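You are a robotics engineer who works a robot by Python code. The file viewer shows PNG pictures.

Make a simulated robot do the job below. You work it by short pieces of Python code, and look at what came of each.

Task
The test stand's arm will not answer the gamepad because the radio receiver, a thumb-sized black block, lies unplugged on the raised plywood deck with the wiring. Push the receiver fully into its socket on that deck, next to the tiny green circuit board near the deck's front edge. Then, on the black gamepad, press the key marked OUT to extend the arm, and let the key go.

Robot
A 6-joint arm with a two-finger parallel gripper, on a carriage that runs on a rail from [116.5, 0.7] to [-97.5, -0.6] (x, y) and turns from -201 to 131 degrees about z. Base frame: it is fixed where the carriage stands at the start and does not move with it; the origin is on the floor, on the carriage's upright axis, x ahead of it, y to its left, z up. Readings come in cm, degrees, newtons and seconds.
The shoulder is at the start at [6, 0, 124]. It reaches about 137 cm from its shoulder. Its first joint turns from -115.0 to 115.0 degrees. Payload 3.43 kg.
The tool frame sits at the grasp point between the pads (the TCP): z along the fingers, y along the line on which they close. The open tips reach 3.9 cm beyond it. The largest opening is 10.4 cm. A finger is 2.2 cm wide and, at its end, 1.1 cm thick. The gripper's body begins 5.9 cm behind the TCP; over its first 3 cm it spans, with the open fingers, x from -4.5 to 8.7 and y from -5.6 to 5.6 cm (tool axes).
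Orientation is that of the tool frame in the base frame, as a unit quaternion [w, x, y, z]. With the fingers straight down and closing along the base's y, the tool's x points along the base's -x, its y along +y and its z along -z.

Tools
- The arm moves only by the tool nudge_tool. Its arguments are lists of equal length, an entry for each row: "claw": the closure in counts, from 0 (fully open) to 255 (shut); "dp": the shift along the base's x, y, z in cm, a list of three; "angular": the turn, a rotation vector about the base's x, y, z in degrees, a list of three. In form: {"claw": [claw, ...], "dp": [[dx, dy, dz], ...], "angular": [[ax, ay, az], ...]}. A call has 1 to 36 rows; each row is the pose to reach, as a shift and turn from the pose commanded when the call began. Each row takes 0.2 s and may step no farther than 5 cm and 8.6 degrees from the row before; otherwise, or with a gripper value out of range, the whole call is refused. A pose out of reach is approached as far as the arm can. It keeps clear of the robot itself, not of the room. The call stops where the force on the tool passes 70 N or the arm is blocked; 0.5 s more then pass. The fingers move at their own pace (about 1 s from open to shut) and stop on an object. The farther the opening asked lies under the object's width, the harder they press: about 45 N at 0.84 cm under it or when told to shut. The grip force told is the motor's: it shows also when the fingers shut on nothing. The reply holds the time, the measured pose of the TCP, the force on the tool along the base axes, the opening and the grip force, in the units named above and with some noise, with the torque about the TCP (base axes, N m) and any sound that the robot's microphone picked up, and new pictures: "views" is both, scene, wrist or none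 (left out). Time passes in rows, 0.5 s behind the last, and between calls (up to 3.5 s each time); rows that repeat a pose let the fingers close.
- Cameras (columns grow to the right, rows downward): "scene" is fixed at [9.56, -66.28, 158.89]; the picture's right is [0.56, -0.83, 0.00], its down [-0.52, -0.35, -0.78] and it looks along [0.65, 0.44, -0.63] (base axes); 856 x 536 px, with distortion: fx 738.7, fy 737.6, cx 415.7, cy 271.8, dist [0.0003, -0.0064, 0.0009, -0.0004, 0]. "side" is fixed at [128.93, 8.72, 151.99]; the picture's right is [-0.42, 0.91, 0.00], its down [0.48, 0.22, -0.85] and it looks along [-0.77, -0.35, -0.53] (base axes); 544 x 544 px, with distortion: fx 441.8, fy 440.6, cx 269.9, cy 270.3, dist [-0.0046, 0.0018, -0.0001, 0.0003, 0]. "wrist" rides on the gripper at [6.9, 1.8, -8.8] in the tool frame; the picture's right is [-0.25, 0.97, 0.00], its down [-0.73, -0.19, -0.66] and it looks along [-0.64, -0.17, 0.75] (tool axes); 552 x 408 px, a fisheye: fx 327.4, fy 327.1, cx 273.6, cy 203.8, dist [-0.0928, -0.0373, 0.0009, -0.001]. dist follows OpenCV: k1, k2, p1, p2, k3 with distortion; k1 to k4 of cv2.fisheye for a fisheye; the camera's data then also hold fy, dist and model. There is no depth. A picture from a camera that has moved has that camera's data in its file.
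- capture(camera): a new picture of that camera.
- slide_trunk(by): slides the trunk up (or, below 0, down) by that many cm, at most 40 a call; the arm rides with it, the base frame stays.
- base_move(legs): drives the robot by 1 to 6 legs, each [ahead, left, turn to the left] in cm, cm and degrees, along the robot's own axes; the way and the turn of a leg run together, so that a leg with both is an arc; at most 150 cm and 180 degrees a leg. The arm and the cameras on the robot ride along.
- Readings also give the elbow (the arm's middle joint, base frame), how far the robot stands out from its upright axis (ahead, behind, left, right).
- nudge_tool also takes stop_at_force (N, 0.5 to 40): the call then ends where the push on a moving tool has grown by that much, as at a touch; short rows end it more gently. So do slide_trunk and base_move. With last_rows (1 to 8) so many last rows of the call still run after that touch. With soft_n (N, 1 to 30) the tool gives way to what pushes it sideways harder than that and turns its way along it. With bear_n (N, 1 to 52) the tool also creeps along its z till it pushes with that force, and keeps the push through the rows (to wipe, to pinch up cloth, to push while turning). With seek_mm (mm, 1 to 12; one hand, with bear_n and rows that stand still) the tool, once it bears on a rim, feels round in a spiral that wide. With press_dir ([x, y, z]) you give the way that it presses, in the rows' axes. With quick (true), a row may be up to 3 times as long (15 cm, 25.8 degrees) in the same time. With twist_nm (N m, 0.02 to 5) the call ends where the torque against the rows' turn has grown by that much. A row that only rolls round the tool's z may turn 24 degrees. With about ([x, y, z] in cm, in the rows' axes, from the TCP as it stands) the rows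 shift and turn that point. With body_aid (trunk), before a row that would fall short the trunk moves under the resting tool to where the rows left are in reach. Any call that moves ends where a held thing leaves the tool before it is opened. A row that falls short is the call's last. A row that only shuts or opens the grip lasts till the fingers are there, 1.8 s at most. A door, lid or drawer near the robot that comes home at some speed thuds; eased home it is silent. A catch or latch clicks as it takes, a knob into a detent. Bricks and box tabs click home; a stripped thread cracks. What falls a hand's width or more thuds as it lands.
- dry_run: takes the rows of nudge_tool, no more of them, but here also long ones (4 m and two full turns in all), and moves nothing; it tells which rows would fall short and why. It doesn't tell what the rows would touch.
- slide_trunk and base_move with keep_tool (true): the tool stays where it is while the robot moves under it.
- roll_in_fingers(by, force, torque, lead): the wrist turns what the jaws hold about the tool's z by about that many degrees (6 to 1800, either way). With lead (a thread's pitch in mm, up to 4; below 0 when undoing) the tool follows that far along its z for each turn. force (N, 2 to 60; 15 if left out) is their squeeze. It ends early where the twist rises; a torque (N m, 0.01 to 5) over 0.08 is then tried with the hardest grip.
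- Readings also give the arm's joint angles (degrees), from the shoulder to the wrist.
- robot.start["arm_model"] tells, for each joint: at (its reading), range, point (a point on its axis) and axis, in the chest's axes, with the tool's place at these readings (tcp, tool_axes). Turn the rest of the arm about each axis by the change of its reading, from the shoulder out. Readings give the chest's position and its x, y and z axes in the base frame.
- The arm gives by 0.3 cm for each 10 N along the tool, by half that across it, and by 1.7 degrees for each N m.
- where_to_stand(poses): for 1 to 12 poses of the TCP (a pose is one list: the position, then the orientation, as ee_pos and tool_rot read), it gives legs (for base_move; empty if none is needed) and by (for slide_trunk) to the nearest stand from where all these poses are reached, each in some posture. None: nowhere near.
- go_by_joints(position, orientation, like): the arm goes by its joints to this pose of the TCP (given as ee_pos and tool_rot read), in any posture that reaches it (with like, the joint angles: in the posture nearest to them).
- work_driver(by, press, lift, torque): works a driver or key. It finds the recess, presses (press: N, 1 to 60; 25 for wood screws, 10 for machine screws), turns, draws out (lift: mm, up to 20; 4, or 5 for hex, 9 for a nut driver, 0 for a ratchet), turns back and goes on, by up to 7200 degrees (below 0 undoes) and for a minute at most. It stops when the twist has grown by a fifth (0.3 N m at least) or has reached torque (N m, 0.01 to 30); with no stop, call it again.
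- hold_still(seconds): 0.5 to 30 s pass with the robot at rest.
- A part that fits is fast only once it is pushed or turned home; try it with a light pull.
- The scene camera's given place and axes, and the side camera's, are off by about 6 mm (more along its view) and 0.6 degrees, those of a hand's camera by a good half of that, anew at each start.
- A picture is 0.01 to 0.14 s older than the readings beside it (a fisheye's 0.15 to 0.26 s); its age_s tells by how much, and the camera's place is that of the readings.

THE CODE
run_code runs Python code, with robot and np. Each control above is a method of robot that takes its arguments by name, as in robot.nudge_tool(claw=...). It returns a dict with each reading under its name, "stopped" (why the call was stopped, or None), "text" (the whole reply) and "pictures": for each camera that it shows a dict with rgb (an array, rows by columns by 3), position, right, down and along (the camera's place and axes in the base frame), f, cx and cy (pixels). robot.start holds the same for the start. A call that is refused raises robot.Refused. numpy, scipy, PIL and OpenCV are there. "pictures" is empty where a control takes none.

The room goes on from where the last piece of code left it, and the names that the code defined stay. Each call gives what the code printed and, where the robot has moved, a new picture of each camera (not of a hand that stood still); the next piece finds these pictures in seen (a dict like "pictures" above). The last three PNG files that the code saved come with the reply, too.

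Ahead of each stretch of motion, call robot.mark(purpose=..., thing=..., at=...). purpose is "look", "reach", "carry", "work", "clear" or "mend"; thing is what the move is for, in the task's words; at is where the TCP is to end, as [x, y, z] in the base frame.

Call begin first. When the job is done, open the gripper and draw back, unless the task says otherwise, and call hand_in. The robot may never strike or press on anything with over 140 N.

Request:
begin()

```text
The code runs in /workdir/runs/start0.
time_s: 0.0
ee_pos: [65.41, 15.34, 113.43]
tool_rot: [0.0, 0.0, 1.0, -0.001]
force: [-0.3, -0.1, -0.6]
moment: [0.03, 0.02, -0.02]
grip_width: 10.39
grasp_force: 0.1
joint angles: [-14.4, 35.4, 0.0, 127.8, 0.0, 16.7, 14.4]
elbow: [48.31, 10.82, 177.82]
trunk travel left (down, up): [-85.5, 13.5]
robot x, y, heading: [-0.09, 0.1, -0.2]
stands out: [139.6, 120.5, 40.3, 24.7]
chest position: [-0.02, 0.06, 124.01]
chest axes: [[1.0, 0.0, 0.0], [0.0, 1.0, 0.0], [0.0, 0.0, 1.0]]
at 0 s; pictures: scene, wrist, side
```

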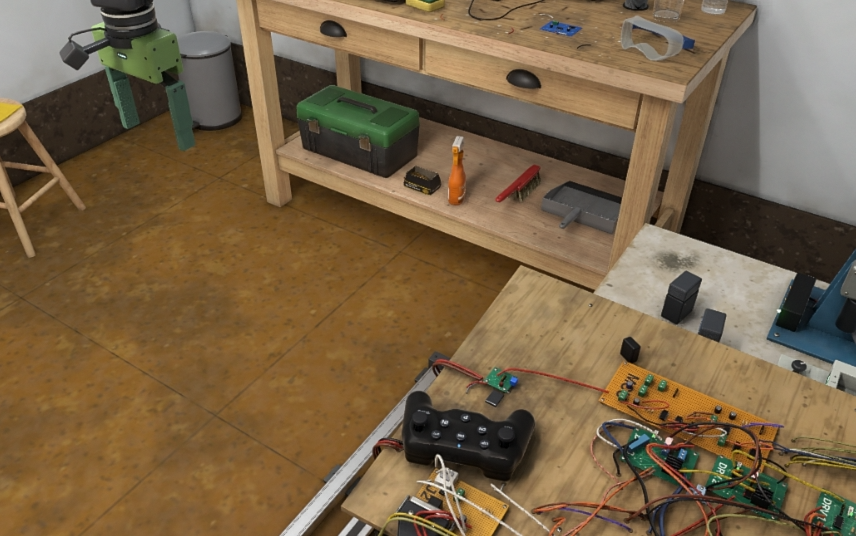

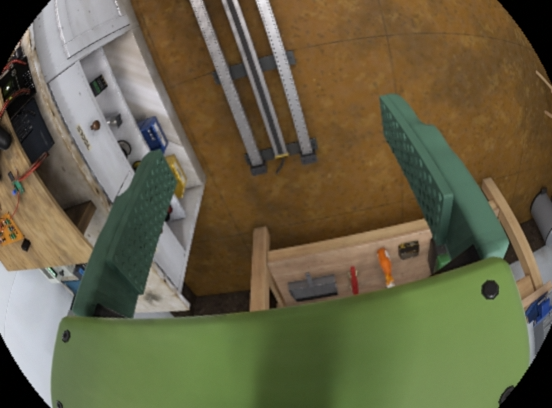

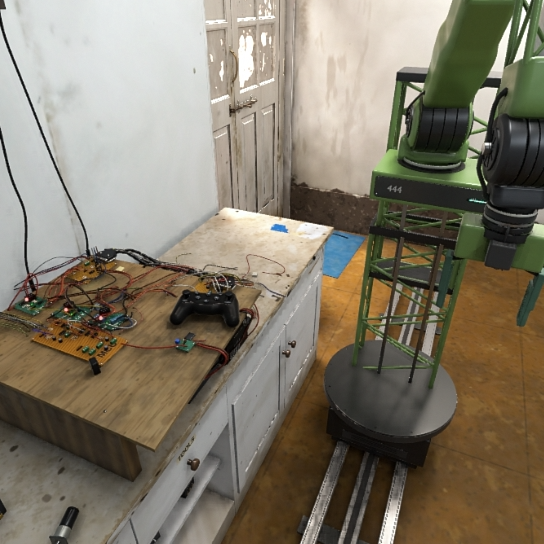

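```python
import cv2, numpy as np
from PIL import Image
print(robot.start.keys())
P=robot.start['pictures']
for k,v in P.items():
    print(k,{a:(b if a!='rgb' else b.shape) for a,b in v.items()})
print(robot.start['arm_model'])
def crop(p,x0,y0,x1,y1,s,name):
    im=Image.fromarray(p['rgb'][y0:y1,x0:x1]).resize(((x1-x0)*s,(y1-y0)*s),Image.BICUBIC); im.save(name)
crop(P['scene'],390,320,670,500,4,'a.png')
crop(P['side'],60,270,280,420,5,'b.png')
```

```text
dict_keys(['stopped', 'text', 'time_s', 'ee_pos', 'tool_rot', 'force', 'moment', 'grip_width', 'grasp_force', 'joint angles', 'elbow', 'trunk travel left (down, up)', 'robot x, y, heading', 'stands out', 'chest position', 'chest axes', 'pictures', 'arm_model'])
scene {'position': array([  9.56, -66.28, 158.89]), 'right': array([ 0.5602, -0.8283,  0.    ]), 'down': array([-0.518 , -0.3504, -0.7803]), 'along': array([ 0.6463,  0.4372, -0.6254]), 'f': 738.7, 'cx': 415.7, 'cy': 271.8, 'fy': 737.6, 'dist': array([ 0.0003, -0.0064,  0.0009, -0.0004,  0.    ]), 'model': 'radial', 'age_s': 0.043, 'rgb': (536, 856, 3)}
wrist {'position': array([ 58.65,  17.1 , 122.12]), 'right': array([2.525e-01, 9.676e-01, 4.000e-04]), 'down': array([ 0.7294, -0.1905,  0.6571]), 'along': array([ 0.6358, -0.1656, -0.7538]), 'f': 327.4, 'cx': 273.6, 'cy': 203.8, 'fy': 327.1, 'dist': array([-0.0928, -0.0373,  0.0009, -0.001 ]), 'model': 'fisheye', 'age_s': 0.2, 'rgb': (408, 552, 3)}
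side {'position': array([128.93,   8.72, 151.99]), 'right': array([-0.4159,  0.9094,  0.    ]), 'down': array([ 0.4793,  0.2192, -0.8498]), 'along': array([-0.7728, -0.3535, -0.527 ]), 'f': 441.8, 'cx': 269.9, 'cy': 270.3, 'fy': 440.6, 'dist': array([-0.0046,  0.0018, -0.0001,  0.0003,  0.    ]), 'model': 'radial', 'age_s': 0.02, 'rgb': (544, 544, 3)}
{'at': [-14.44, 35.41, 0.0, 127.84, 0.0, 16.75, 14.44], 'range': [[-112.0, 112.0], [-18.0, 155.0], [0.0, 0.0], [2.0, 147.0], [-164.0, 164.0], [-115.0, 115.0], [-172.0, 172.0]], 'point': [[6.0, 0.0, -10.0], [6.0, 0.0, 0.0], [17.62, 2.99, 16.87], [48.38, 10.92, 53.55], [56.79, 13.08, 40.79], [65.52, 15.33, 10.83], [65.52, 15.33, 3.83]], 'axis': [[0.0, 0.0, -1.0], [-0.2494, 0.9684, 0.0], [0.0, 0.0, 0.0], [-0.2494, 0.9684, 0.0], [0.279, 0.0719, -0.9576], [-0.2494, 0.9684, 0.0], [-0.0001, 0.0, -1.0]], 'slides': [False, False, False, False, False, False, False], 'tcp': [65.52, 15.33, -10.61], 'tool_axes': [[-1.0, 0.0, 0.0001], [0.0, 1.0, 0.0], [-0.0001, 0.0, -1.0]]}
at 0 s; pictures: a.png, b.png
```

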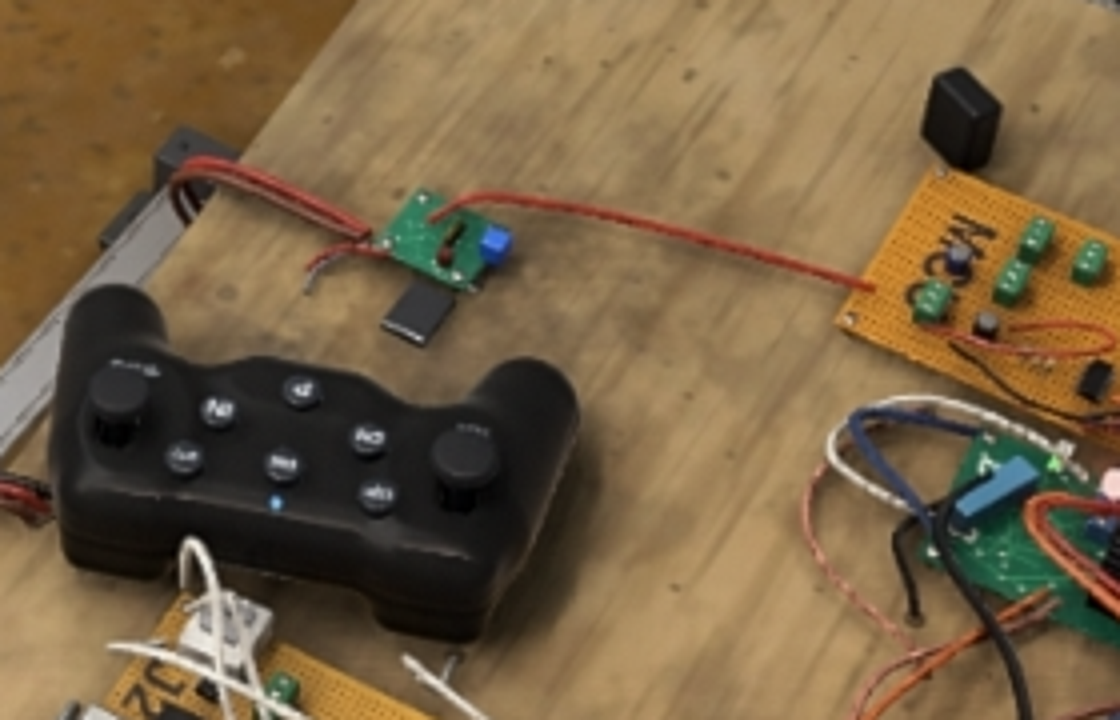

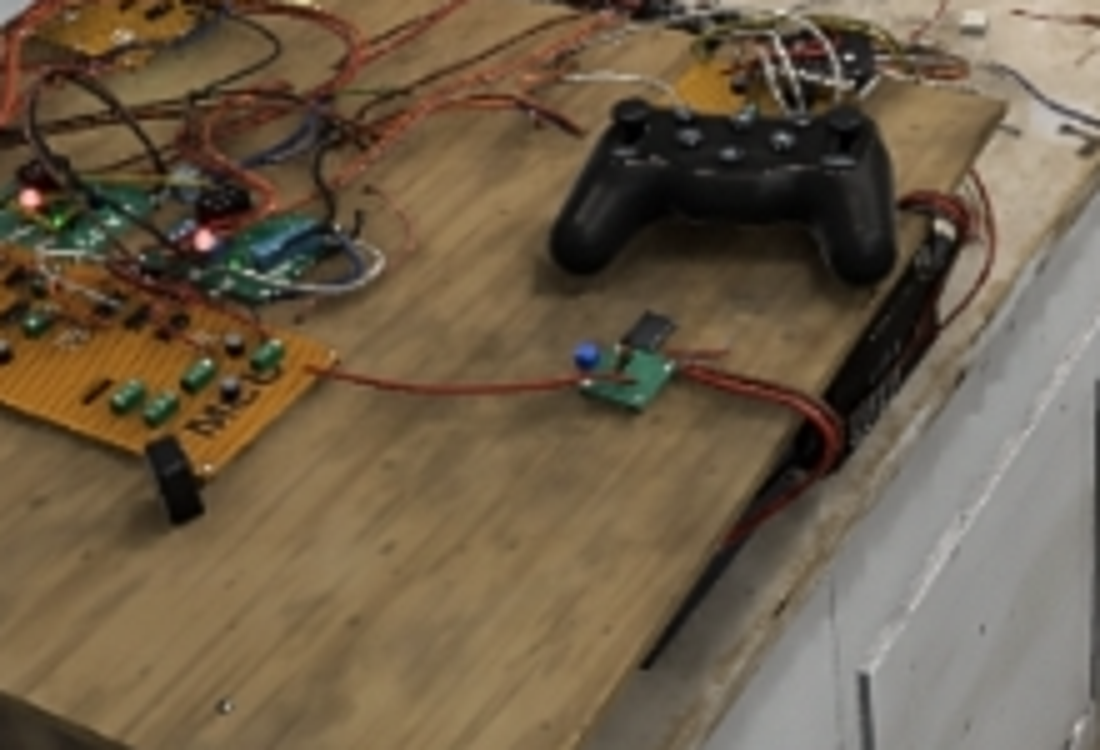

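```python
def ray(p,u,v):
    K=np.array([[p['f'],0,p['cx']],[0,p.get('fy',p['f']),p['cy']],[0,0,1.]])
    pt=np.array([[[u,v]]],float)
    if p['model']=='fisheye': n=cv2.fisheye.undistortPoints(pt,K,np.array(p['dist'],float))[0,0]
    else: n=cv2.undistortPoints(pt,K,np.array(p['dist'],float))[0,0]
    d=n[0]*p['right']+n[1]*p['down']+p['along']
    return np.array(p['position'],float),d/np.linalg.norm(d)
def proj(p,X):
    X=np.atleast_2d(np.array(X,float))-p['position']
    c=np.stack([X@p['right'],X@p['down'],X@p['along']],1)
    K=np.array([[p['f'],0,p['cx']],[0,p.get('fy',p['f']),p['cy']],[0,0,1.]])
    if p['model']=='fisheye': o=cv2.fisheye.projectPoints(c[None],np.zeros(3),np.zeros(3),K,np.array(p['dist'],float))[0]
    else: o=cv2.projectPoints(c,np.zeros(3),np.zeros(3),K,np.array(p['dist'],float))[0]
    return o.reshape(-1,2)
def tri(obs):
    A=np.zeros((3,3));b=np.zeros(3);R=[]
    for p,u,v in obs:
        o,d=ray(p,u,v);M=np.eye(3)-np.outer(d,d);A+=M;b+=M@o;R.append((o,M))
    X=np.linalg.solve(A,b)
    return X.round(2),[round(float(np.linalg.norm(M@(X-o))),2) for o,M in R]
def onz(p,u,v,z):
    o,d=ray(p,u,v);return o+d*(z-o[2])/d[2]
from PIL import ImageDraw
def zoom(p,x0,y0,x1,y1,s,name=None,gamma=1.0,grid=10,pts=None):
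    a=p['rgb'][y0:y1,x0:x1].astype(float)/255
    a=(a**gamma*255).astype(np.uint8)
    im=Image.fromarray(a).resize(((x1-x0)*s,(y1-y0)*s),Image.BICUBIC)
    d=ImageDraw.Draw(im)
    if grid:
        for x in range(-(-x0//grid)*grid,x1,grid):
            X=(x-x0+.5)*s; d.line([X,0,X,8],fill=(255,255,0)); d.text((X+2,8),str(x),fill=(255,255,0))
        for y in range(-(-y0//grid)*grid,y1,grid):
            Y=(y-y0+.5)*s; d.line([0,Y,8,Y],fill=(255,255,0)); d.text((10,Y-5),str(y),fill=(255,255,0))
    if pts is not None:
        for u,v in pts:
            X=(u-x0+.5)*s;Y=(v-y0+.5)*s; d.ellipse([X-2,Y-2,X+2,Y+2],fill=(255,0,255))
    if name: im.save(name)
    return im
S0=P['scene'];D0=P['side']
a=zoom(S0,470,355,530,415,12,gamma=.6);b=zoom(S0,600,320,660,380,12,gamma=.6)
def hcat(ims,name):
    W=sum(i.width for i in ims);H=max(i.height for i in ims);o=Image.new('RGB',(W,H));x=0
    for i in ims:o.paste(i,(x,0));x+=i.width
    o.save(name)
hcat([a,b],'a.png')
a=zoom(D0,165,320,210,365,16,gamma=.6);b=zoom(D0,75,345,120,390,16,gamma=.6)
hcat([a,b],'b.png')
zoom(S0,400,385,545,485,9,'c.png',gamma=.7)
print('blue',tri([(S0,513.5,380.3),(D0,177,341)]))
print('recv',tri([(S0,630,349),(D0,94.5,365.5)]))
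print('sock',tri([(S0,494.5,398),(D0,189.5,335.5)]))
print('screw',tri([(S0,625,363),(D0,101,363.5)]))
print('screw',tri([(S0,602,399.5),(D0,126,341)]))
```

```text
blue (array([ 70.77, -40.03,  88.56]), [0.02, 0.02])
recv (array([ 84.24, -50.45,  88.95]), [0.03, 0.03])
sock (array([ 67.38, -39.18,  87.8 ]), [0.05, 0.05])
screw (array([ 82.49, -50.65,  87.89]), [0.04, 0.04])
screw (array([ 74.78, -50.65,  87.87]), [0.04, 0.04])
at 0 s; pictures: a.png, b.png, c.png
```

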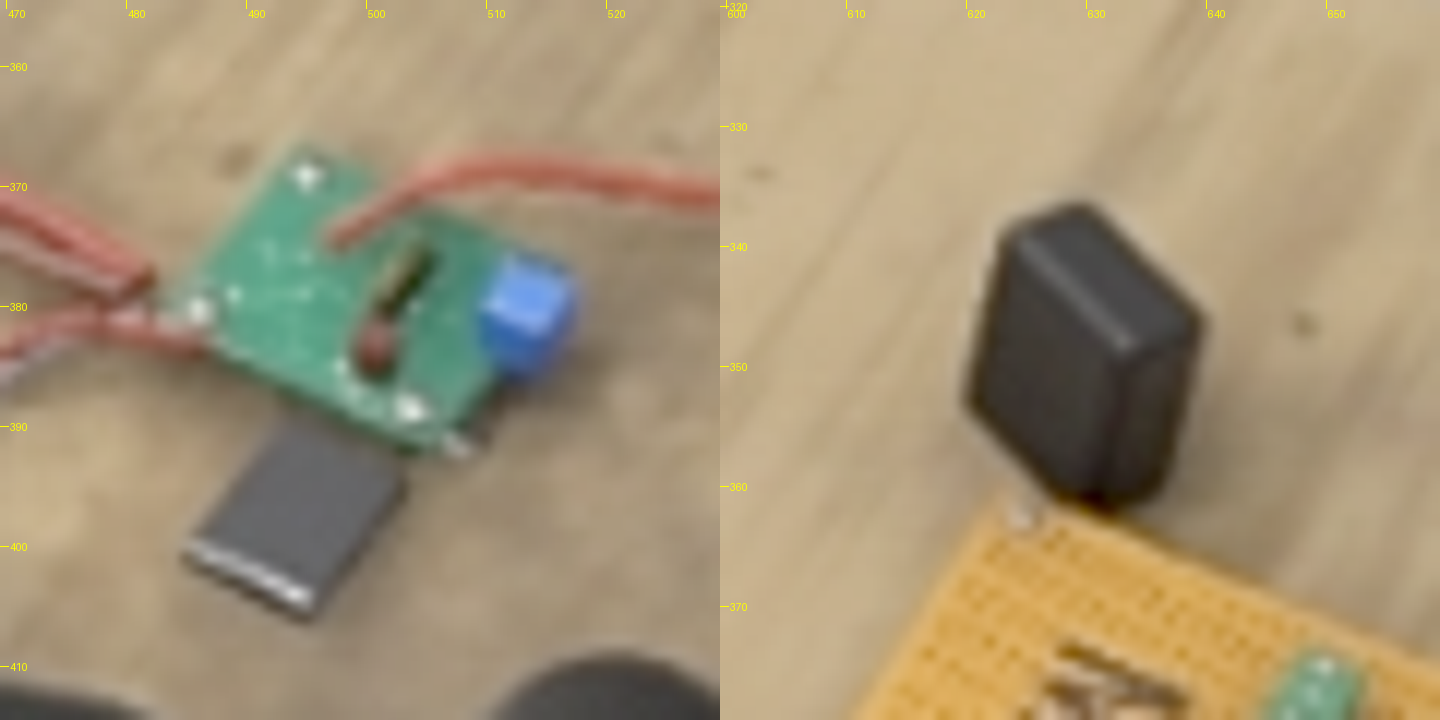

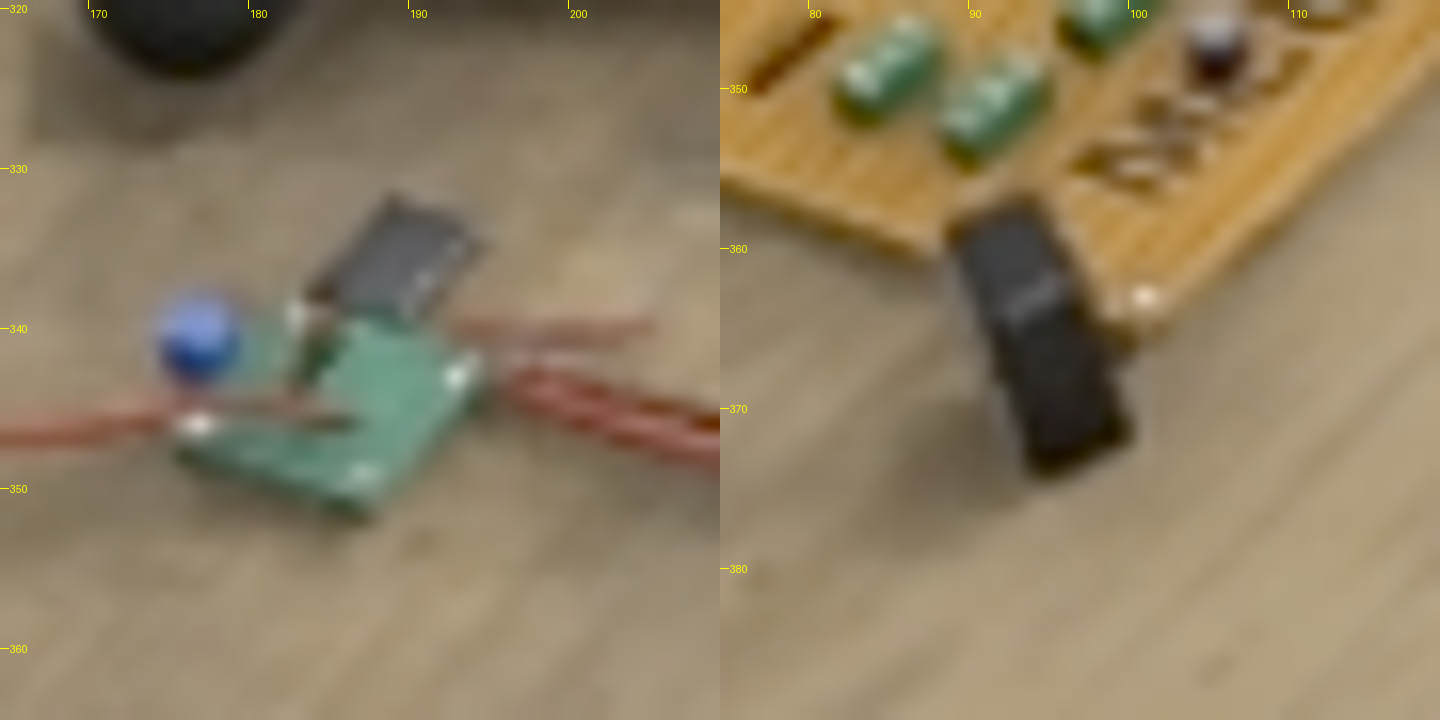

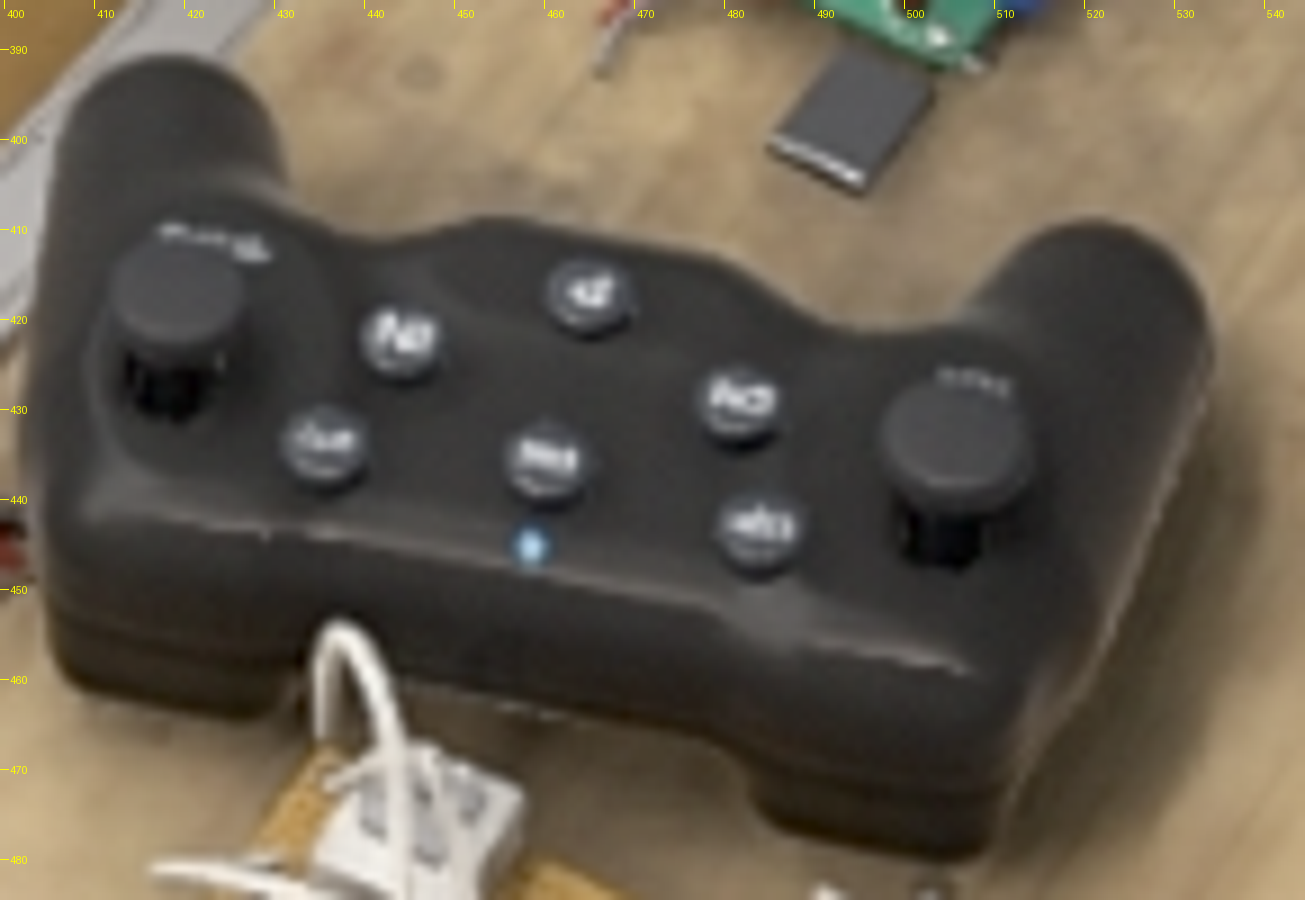

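```python
def avg(cam,n=8):
    L=[robot.capture(camera=cam)['pictures'][cam] for i in range(n)]
    p=dict(L[-1]);p['rgb']=np.mean([l['rgb'] for l in L],0).round().astype(np.uint8);return p
S0=avg('scene');D0=avg('side');W0=avg('wrist',4)
zoom(S0,330,210,856,536,3,'a.png',gamma=.8,grid=50)
zoom(D0,0,220,300,544,4,'b.png',gamma=.7,grid=50)
zoom(W0,0,60,120,300,6,'c.png',gamma=.7,grid=20)
```

```text
at 0 s; pictures: a.png, b.png, c.png
```

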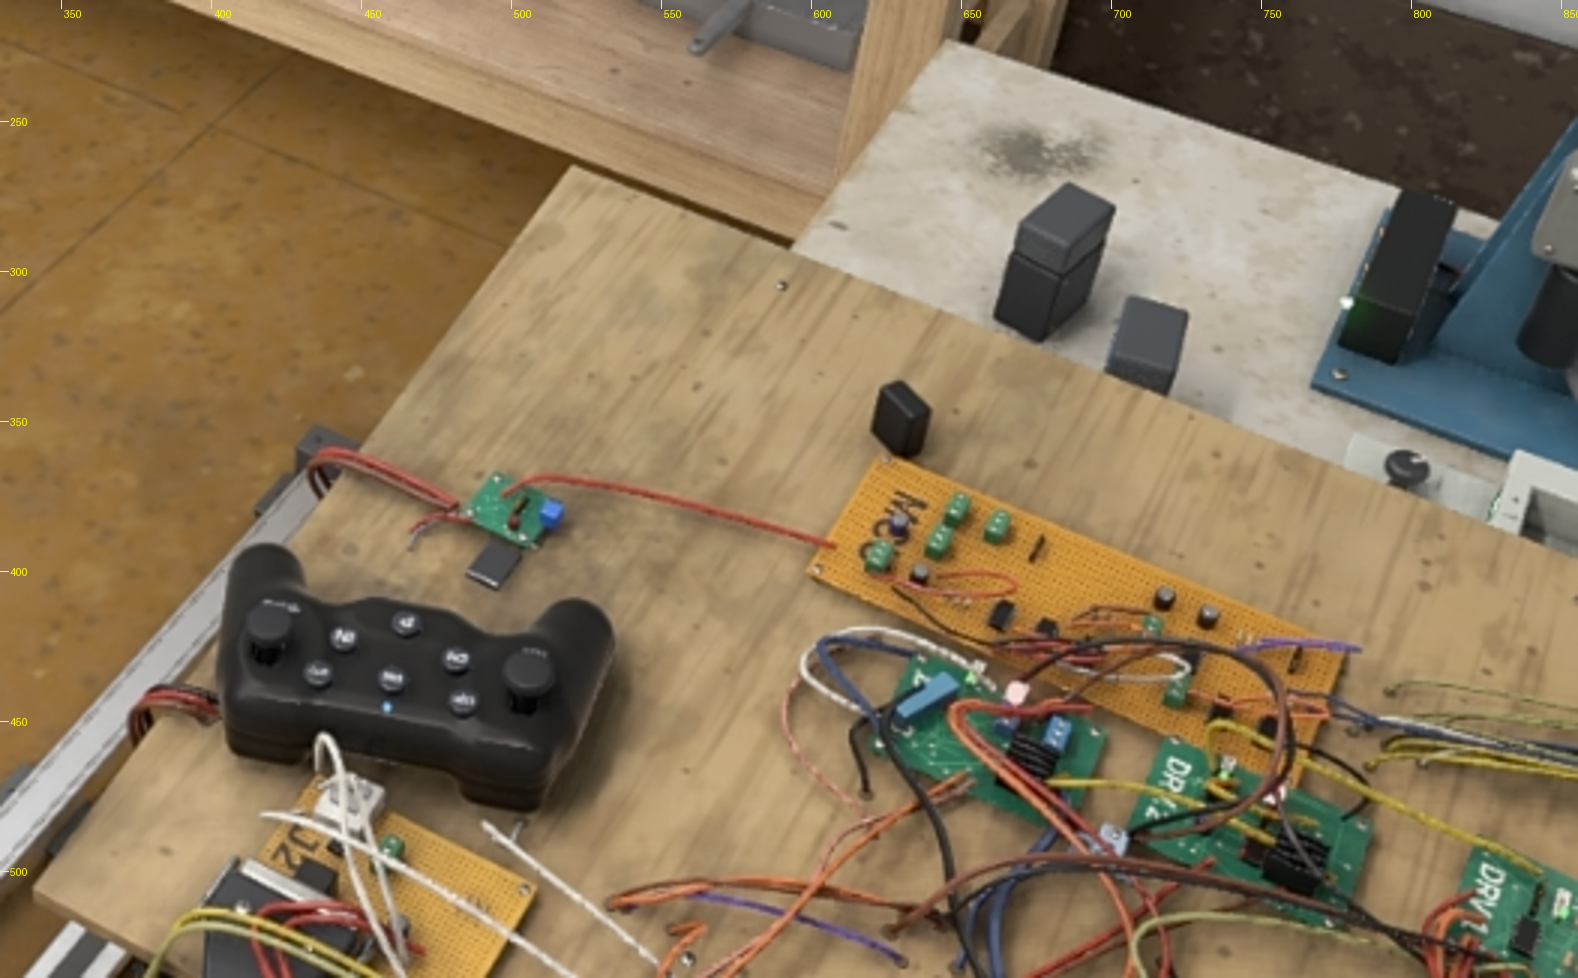

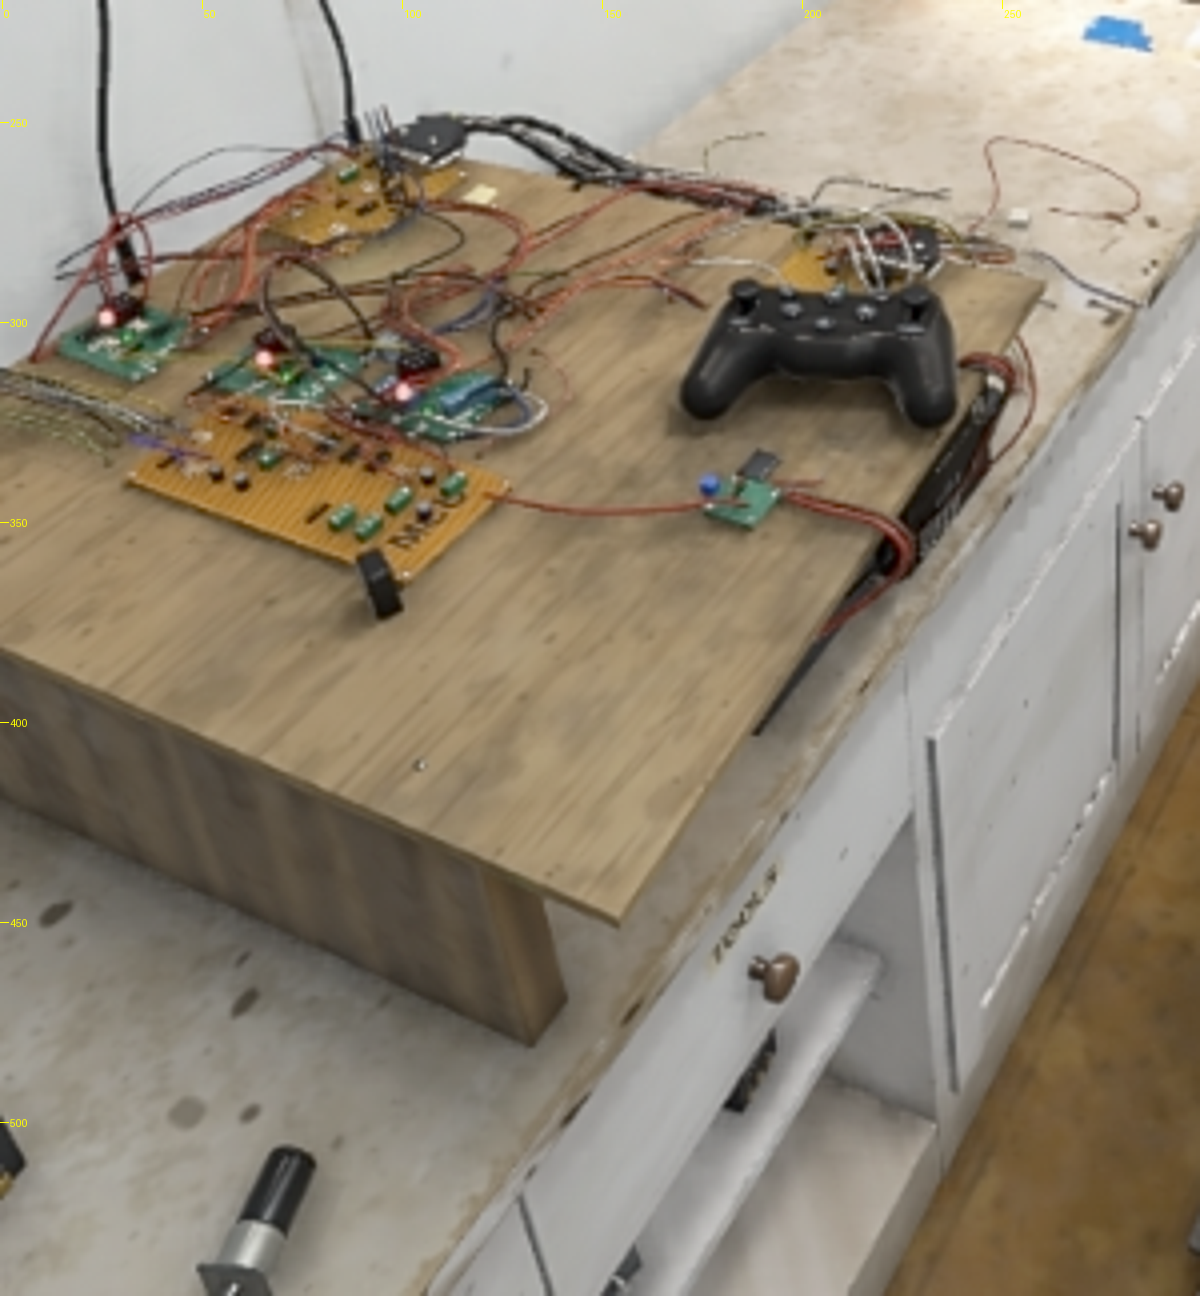

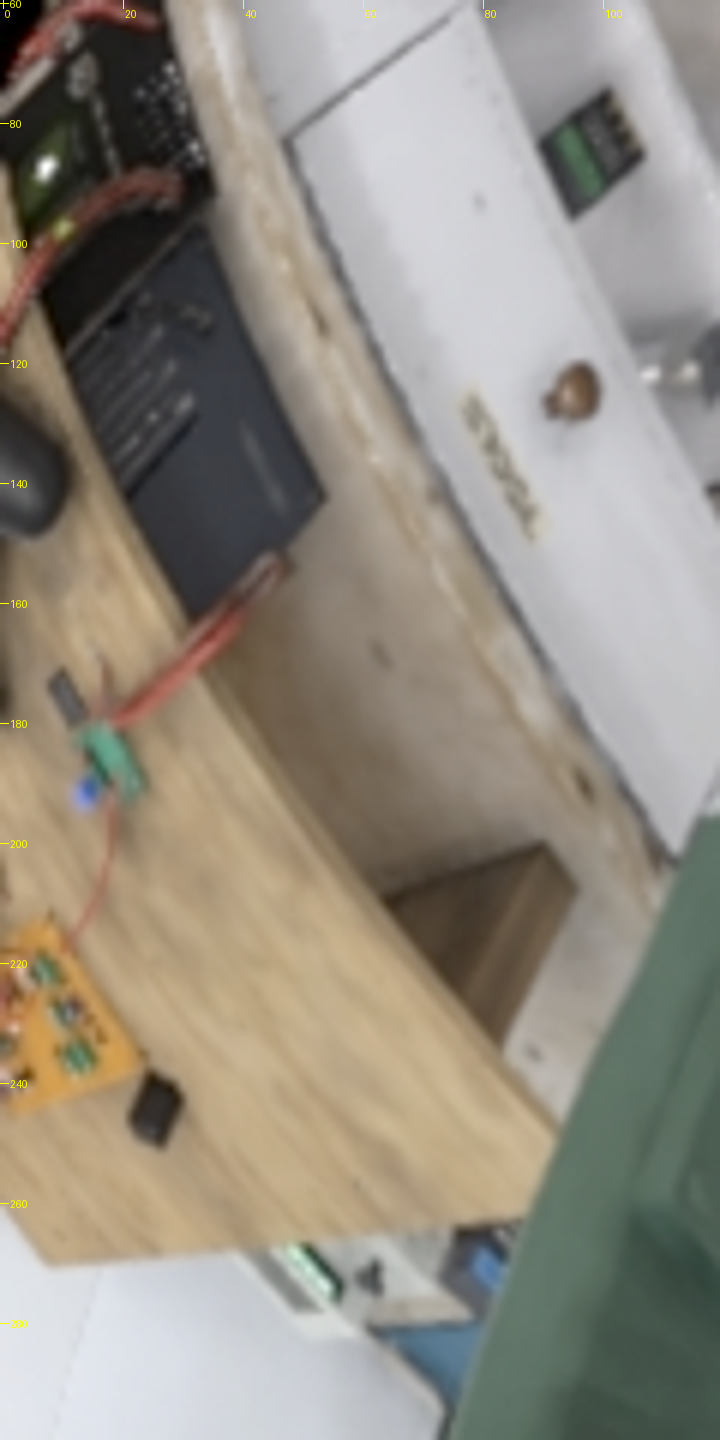

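```python
print('deck corner',tri([(S0,520.3,265),(D0,154,448.5)]))
print('deck corner2',tri([(S0,341,504),(D0,260.5,290)]))
print('screw',tri([(S0,590,304.7),(D0,104.5,410.5)]))
a=zoom(S0,478,380,514,416,20,gamma=.6,grid=5);b=zoom(D0,176,322,202,348,28,gamma=.6,grid=5)
hcat([a,b],'a.png')
a=zoom(S0,612,330,648,366,20,gamma=.5,grid=5);b=zoom(D0,82,352,108,378,28,gamma=.5,grid=5)
hcat([a,b],'b.png')
a=zoom(S0,425,405,495,455,12,gamma=.8,grid=5);b=zoom(D0,180,280,235,310,14,gamma=.6,grid=5)
hcat([a,b],'c.png')
```

```text
deck corner (array([ 94.1 , -28.78,  87.28]), [0.09, 0.09])
deck corner2 (array([ 44.44, -32.65,  87.67]), [0.05, 0.05])
screw (array([ 91.36, -41.81,  87.42]), [0.02, 0.02])
at 0 s; pictures: a.png, b.png, c.png
```

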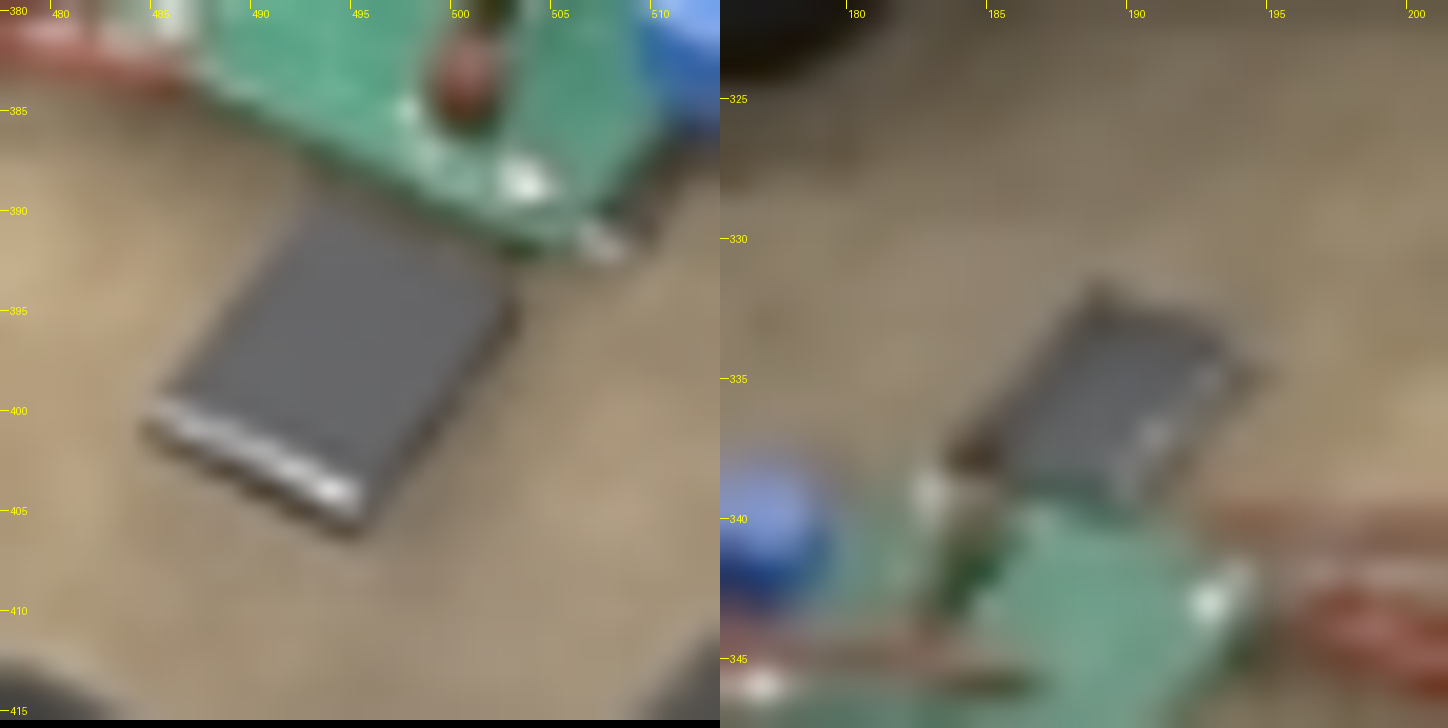

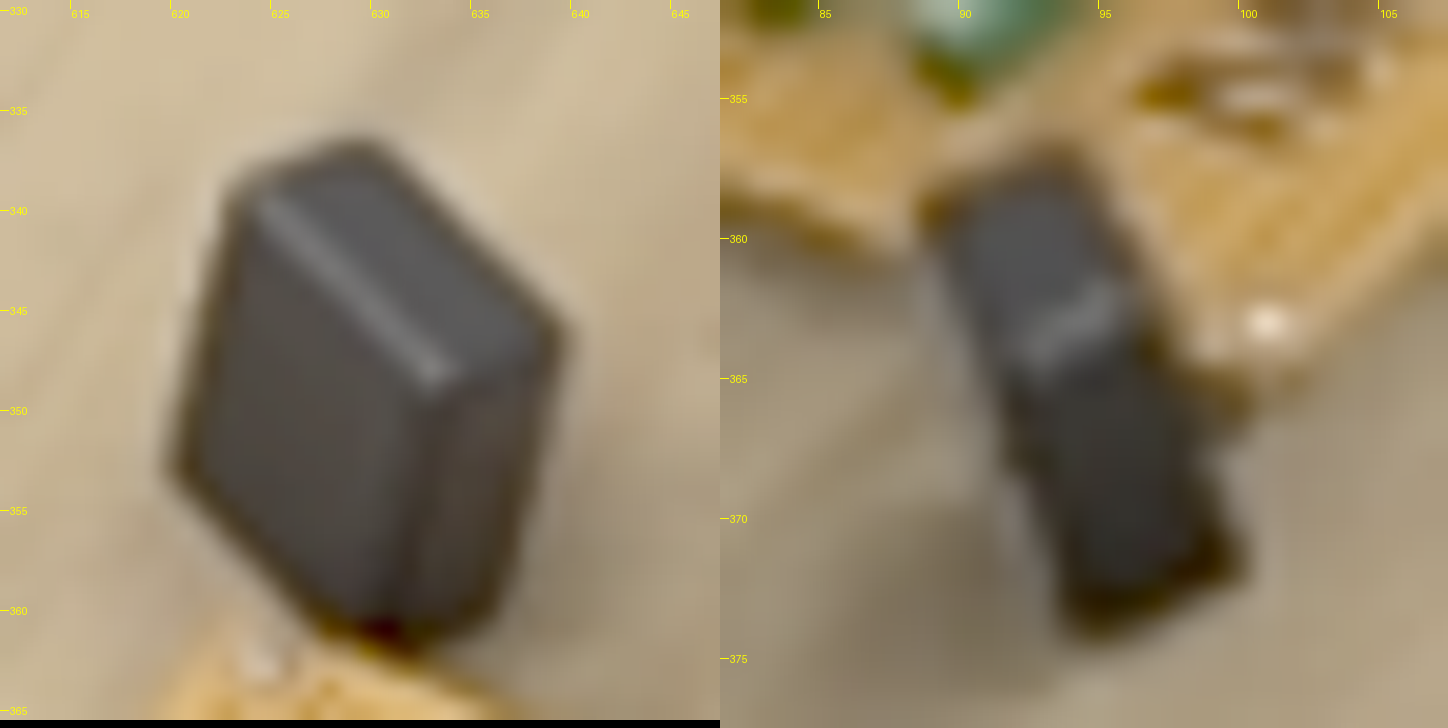

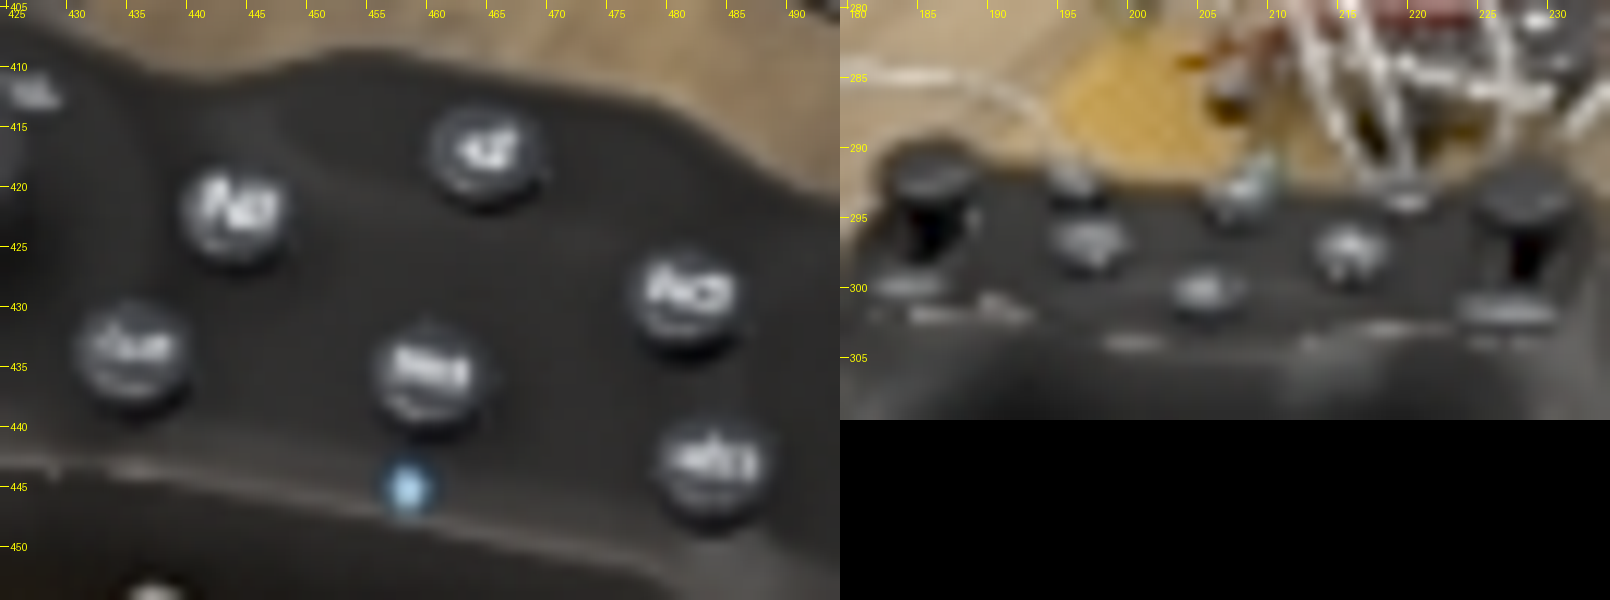

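```python
np.set_printoptions(precision=2,suppress=True)
for uv in [(493,388.8),(503.3,394),(495,405.5),(485,400)]: print('sock S',onz(S0,*uv,87.75))
for uv in [(189,332),(194.5,334.7),(184,338)]: print('sock D',onz(D0,*uv,87.75))
# block top corners
print(tri([(S0,623,339),(D0,94.5,356.8)]),tri([(S0,623,339),(D0,97,362.5)]),tri([(S0,629.5,336.3),(D0,91.5,365)]),tri([(S0,640,346),(D0,88.7,358.7)]),tri([(S0,633,349.5),(D0,94.5,356.8)]))
for uv in [(623,339),(629.5,336.3),(640,346),(633,349.5)]: print('top S',onz(S0,*uv,90.3))
for uv in [(620,353.5),(630,362.5),(636,360.5)]: print('bot S',onz(S0,*uv,87.5))
for uv in [(94,374.8),(100.5,372)]: print('bot D',onz(D0,*uv,87.5))
keys={'a':((465,417),(205.5,300.3)),'b':((444.3,421.7),(216,297)),'c':((481.7,428.7),(197.3,296.7)),'d':((435.5,433.5),(220,293.5)),'e':((460.3,435.3),(208,293)),'f':((483.7,443),(196,292.3)),'stickL':((419,416.5),(228,293)),'stickR':((505.5,433),(186,291.7))}
for k,(s,d) in keys.items(): print(k,tri([(S0,*s),(D0,*d)]))
```

```text
sock S [ 68.7  -38.27  87.75]
sock S [ 68.66 -39.79  87.75]
sock S [ 66.39 -39.86  87.75]
sock S [ 66.48 -38.36  87.75]
sock D [ 66.34 -39.94  87.75]
sock D [ 66.62 -38.3   87.75]
sock D [ 68.54 -39.8   87.75]
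(array([ 83.72, -49.77,  91.01]), [0.48, 0.48]) (array([ 84.26, -49.32,  90.21]), [0.12, 0.12]) (array([ 85.25, -49.83,  90.2 ]), [0.11, 0.11]) (array([ 84.16, -51.65,  90.25]), [0.06, 0.06]) (array([ 83.16, -51.1 ,  90.12]), [0.07, 0.07])
top S [ 84.05 -49.26  90.3 ]
top S [ 85.04 -49.78  90.3 ]
top S [ 84.05 -51.62  90.3 ]
top S [ 82.91 -51.1   90.3 ]
bot S [ 84.17 -49.3   87.5 ]
bot S [ 83.32 -51.06  87.5 ]
bot S [ 84.13 -51.59  87.5 ]
bot D [ 85.29 -50.04  87.5 ]
bot D [ 84.14 -49.4   87.5 ]
a (array([ 59.41, -39.47,  92.16]), [0.01, 0.01])
b (array([ 57.39, -37.88,  92.26]), [0.02, 0.02])
c (array([ 58.99, -41.96,  92.18]), [0.02, 0.02])
d (array([ 55.52, -37.89,  92.07]), [0.01, 0.01])
e (array([ 56.75, -40.43,  92.26]), [0.01, 0.01])
f (array([ 57.46, -43.2 ,  92.11]), [0.1, 0.1])
stickL (array([ 55.82, -35.47,  93.11]), [0.02, 0.02])
stickR (array([ 59.34, -44.77,  93.01]), [0.02, 0.02])
at 0 s; pictures: none, as the robot has not moved
```

```python
from scipy.spatial.transform import Rotation as Rot
from scipy.interpolate import CubicSpline, PchipInterpolator
R0=np.array([[-1,0,0],[0,1,0],[0,0,-1.]])
def Rq(q): return Rot.from_quat([q[1],q[2],q[3],q[0]]).as_matrix()
def Ryaw(y): return Rot.from_euler('z',y,degrees=True).as_matrix()@R0
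cmd={'p':np.array(robot.start['ee_pos'],float),'R':R0.copy(),'c':0}
LOG=[]
def rows(wps,R=None,claw=None,vmax=4.0,amax=6.5,nmin=2,rfrac=1.0):
    pts=np.array([cmd['p']]+[np.array(w,float) for w in wps])
    seg=np.linalg.norm(np.diff(pts,axis=0),axis=1);s=np.r_[0,np.cumsum(seg)]
    R=cmd['R'] if R is None else R; claw=cmd['c'] if claw is None else claw
    rv=Rot.from_matrix(R@cmd['R'].T).as_rotvec(degrees=True)
    n=int(max(nmin,np.ceil(1.5*s[-1]/vmax),np.ceil(1.5*np.linalg.norm(rv)/amax/rfrac)))
    t=np.arange(1,n+1)/n;e=3*t**2-2*t**3
    tr=np.clip(t/rfrac,0,1);er=3*tr**2-2*tr**3
    f=PchipInterpolator(s/s[-1],pts) if len(pts)>2 else (lambda e:pts[0]+e[:,None]*(pts[1]-pts[0]))
    dp=f(e)-cmd['p']
    return dict(claw=[int(round(cmd['c']+(claw-cmd['c'])*x)) for x in er],dp=dp.round(3).tolist(),angular=(er[:,None]*rv).round(3).tolist()),pts[-1],R,claw
def show(r):
    R=Rq(r['tool_rot']);e=Rot.from_matrix(R@R0.T).as_euler('zyx',degrees=True)
    print('t',r['time_s'],'pos',r['ee_pos'],'yaw,p,r',e,'F',r['force'],'M',r['moment'],'w',r['grip_width'],'gf',r['grasp_force'],'stopped',r['stopped'])
def go(wps,R=None,claw=None,views='none',extra={},**k):
    a,p,R,c=rows(wps,R,claw,**k)
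    r=robot.nudge_tool(**a,views=views,**extra)
    cmd.update(p=p,R=R,c=c);show(r);LOG.append(r)
    if r['stopped']: print(r['text'])
    return r
a,_,_,_=rows([[66,-18,104],[68.5,-38,98.5]],Ryaw(10),120)
print(len(a['dp']),robot.dry_run(**a)['text'])
robot.mark(purpose='reach',thing='radio receiver',at=[68.5,-38,98.5])
r=go([[66,-18,104],[68.5,-38,98.5]],Ryaw(10),120)
print(r['text'])
```

```text
21 would fall short: row 14, 15, 16, 17, 18, 19, 20, 21 (row 14: the arm would meet the robot's body; short by 0.8 cm and 0.0 degrees; no clear posture reaches the last pose from here; with body_aid the robot looks for a place from which the rows are in reach)
t 3.3 pos [66.53, -23.48, 102.33] yaw,p,r [ 7.   -0.13 -0.22] F [-0.1, 0.1, 1.0] M [-0.01, -0.02, 0.0] w 6.74 gf 0.1 stopped None
time_s: 3.3
ee_pos: [66.53, -23.48, 102.33]
tool_rot: [0.001, -0.061, 0.998, -0.002]
force: [-0.1, 0.1, 1.0]
moment: [-0.01, -0.02, 0.0]
grip_width: 6.74
grasp_force: 0.1
joint angles: [21.2, 46.2, 0.0, 124.7, -0.1, 9.1, -28.1]
elbow: [55.45, -19.14, 168.25]
out of reach, approached as far as the arm can: row 14 (row 14: the arm would meet the robot's body; short by 0.6 cm and 0.0 degrees)
joints allow a turn about the tool's z of: [200.0, -140.0]
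trunk travel left (down, up): [-85.5, 13.5]
robot x, y, heading: [-0.09, 0.1, -0.2]
stands out: [139.6, 120.5, 40.3, 29.7]
chest position: [-0.02, 0.08, 124.01]
chest axes: [[1.0, 0.0002, 0.0], [-0.0002, 1.0, -0.0002], [0.0, 0.0002, 1.0]]
at 3 s; pictures: scene, wrist, side
```

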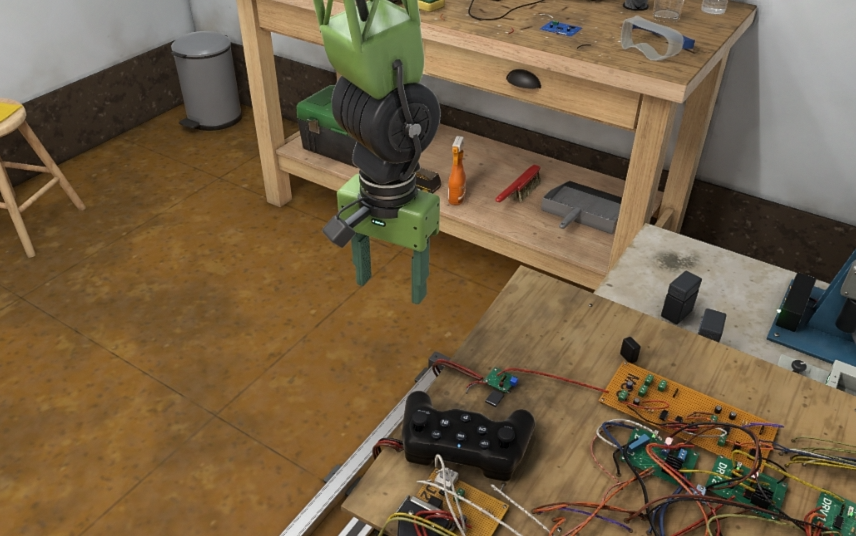

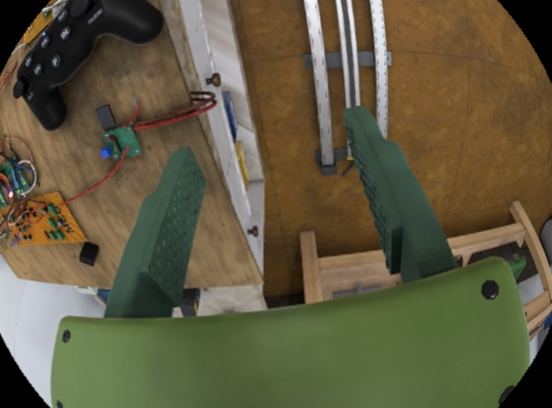

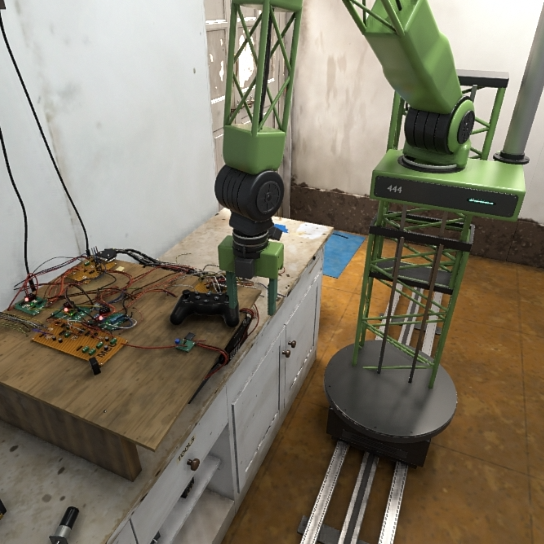

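```python
def q_of(R):
    x,y,z,w=Rot.from_matrix(R).as_quat();return [float(w),float(x),float(y),float(z)]
poses=[[68.5,-38,98.5]+q_of(Ryaw(10)),[84.1,-50.45,92.5]+q_of(Ryaw(61)),[84.1,-50.45,98]+q_of(Ryaw(61)),[67.5,-39,91]+q_of(Ryaw(2)),[57,-43,95.5]+q_of(Ryaw(0)),[55,-38,95.5]+q_of(Ryaw(0)),[57,-42,108]+q_of(Ryaw(0))]
print(robot.where_to_stand(poses=poses)['text'])
W1=avg('wrist',4)
zoom(W1,0,0,200,280,4,'a.png',gamma=.7,grid=20)
zoom(W1,85,90,150,165,12,'b.png',gamma=.6,grid=10)
zoom(W1,15,0,115,100,9,'c.png',gamma=.8,grid=10)
```

```text
legs: [[0.0, 0.0, -30.0]]
by: 0.0
at 3 s; pictures: scene, wrist, side, a.png, b.png, c.png
```

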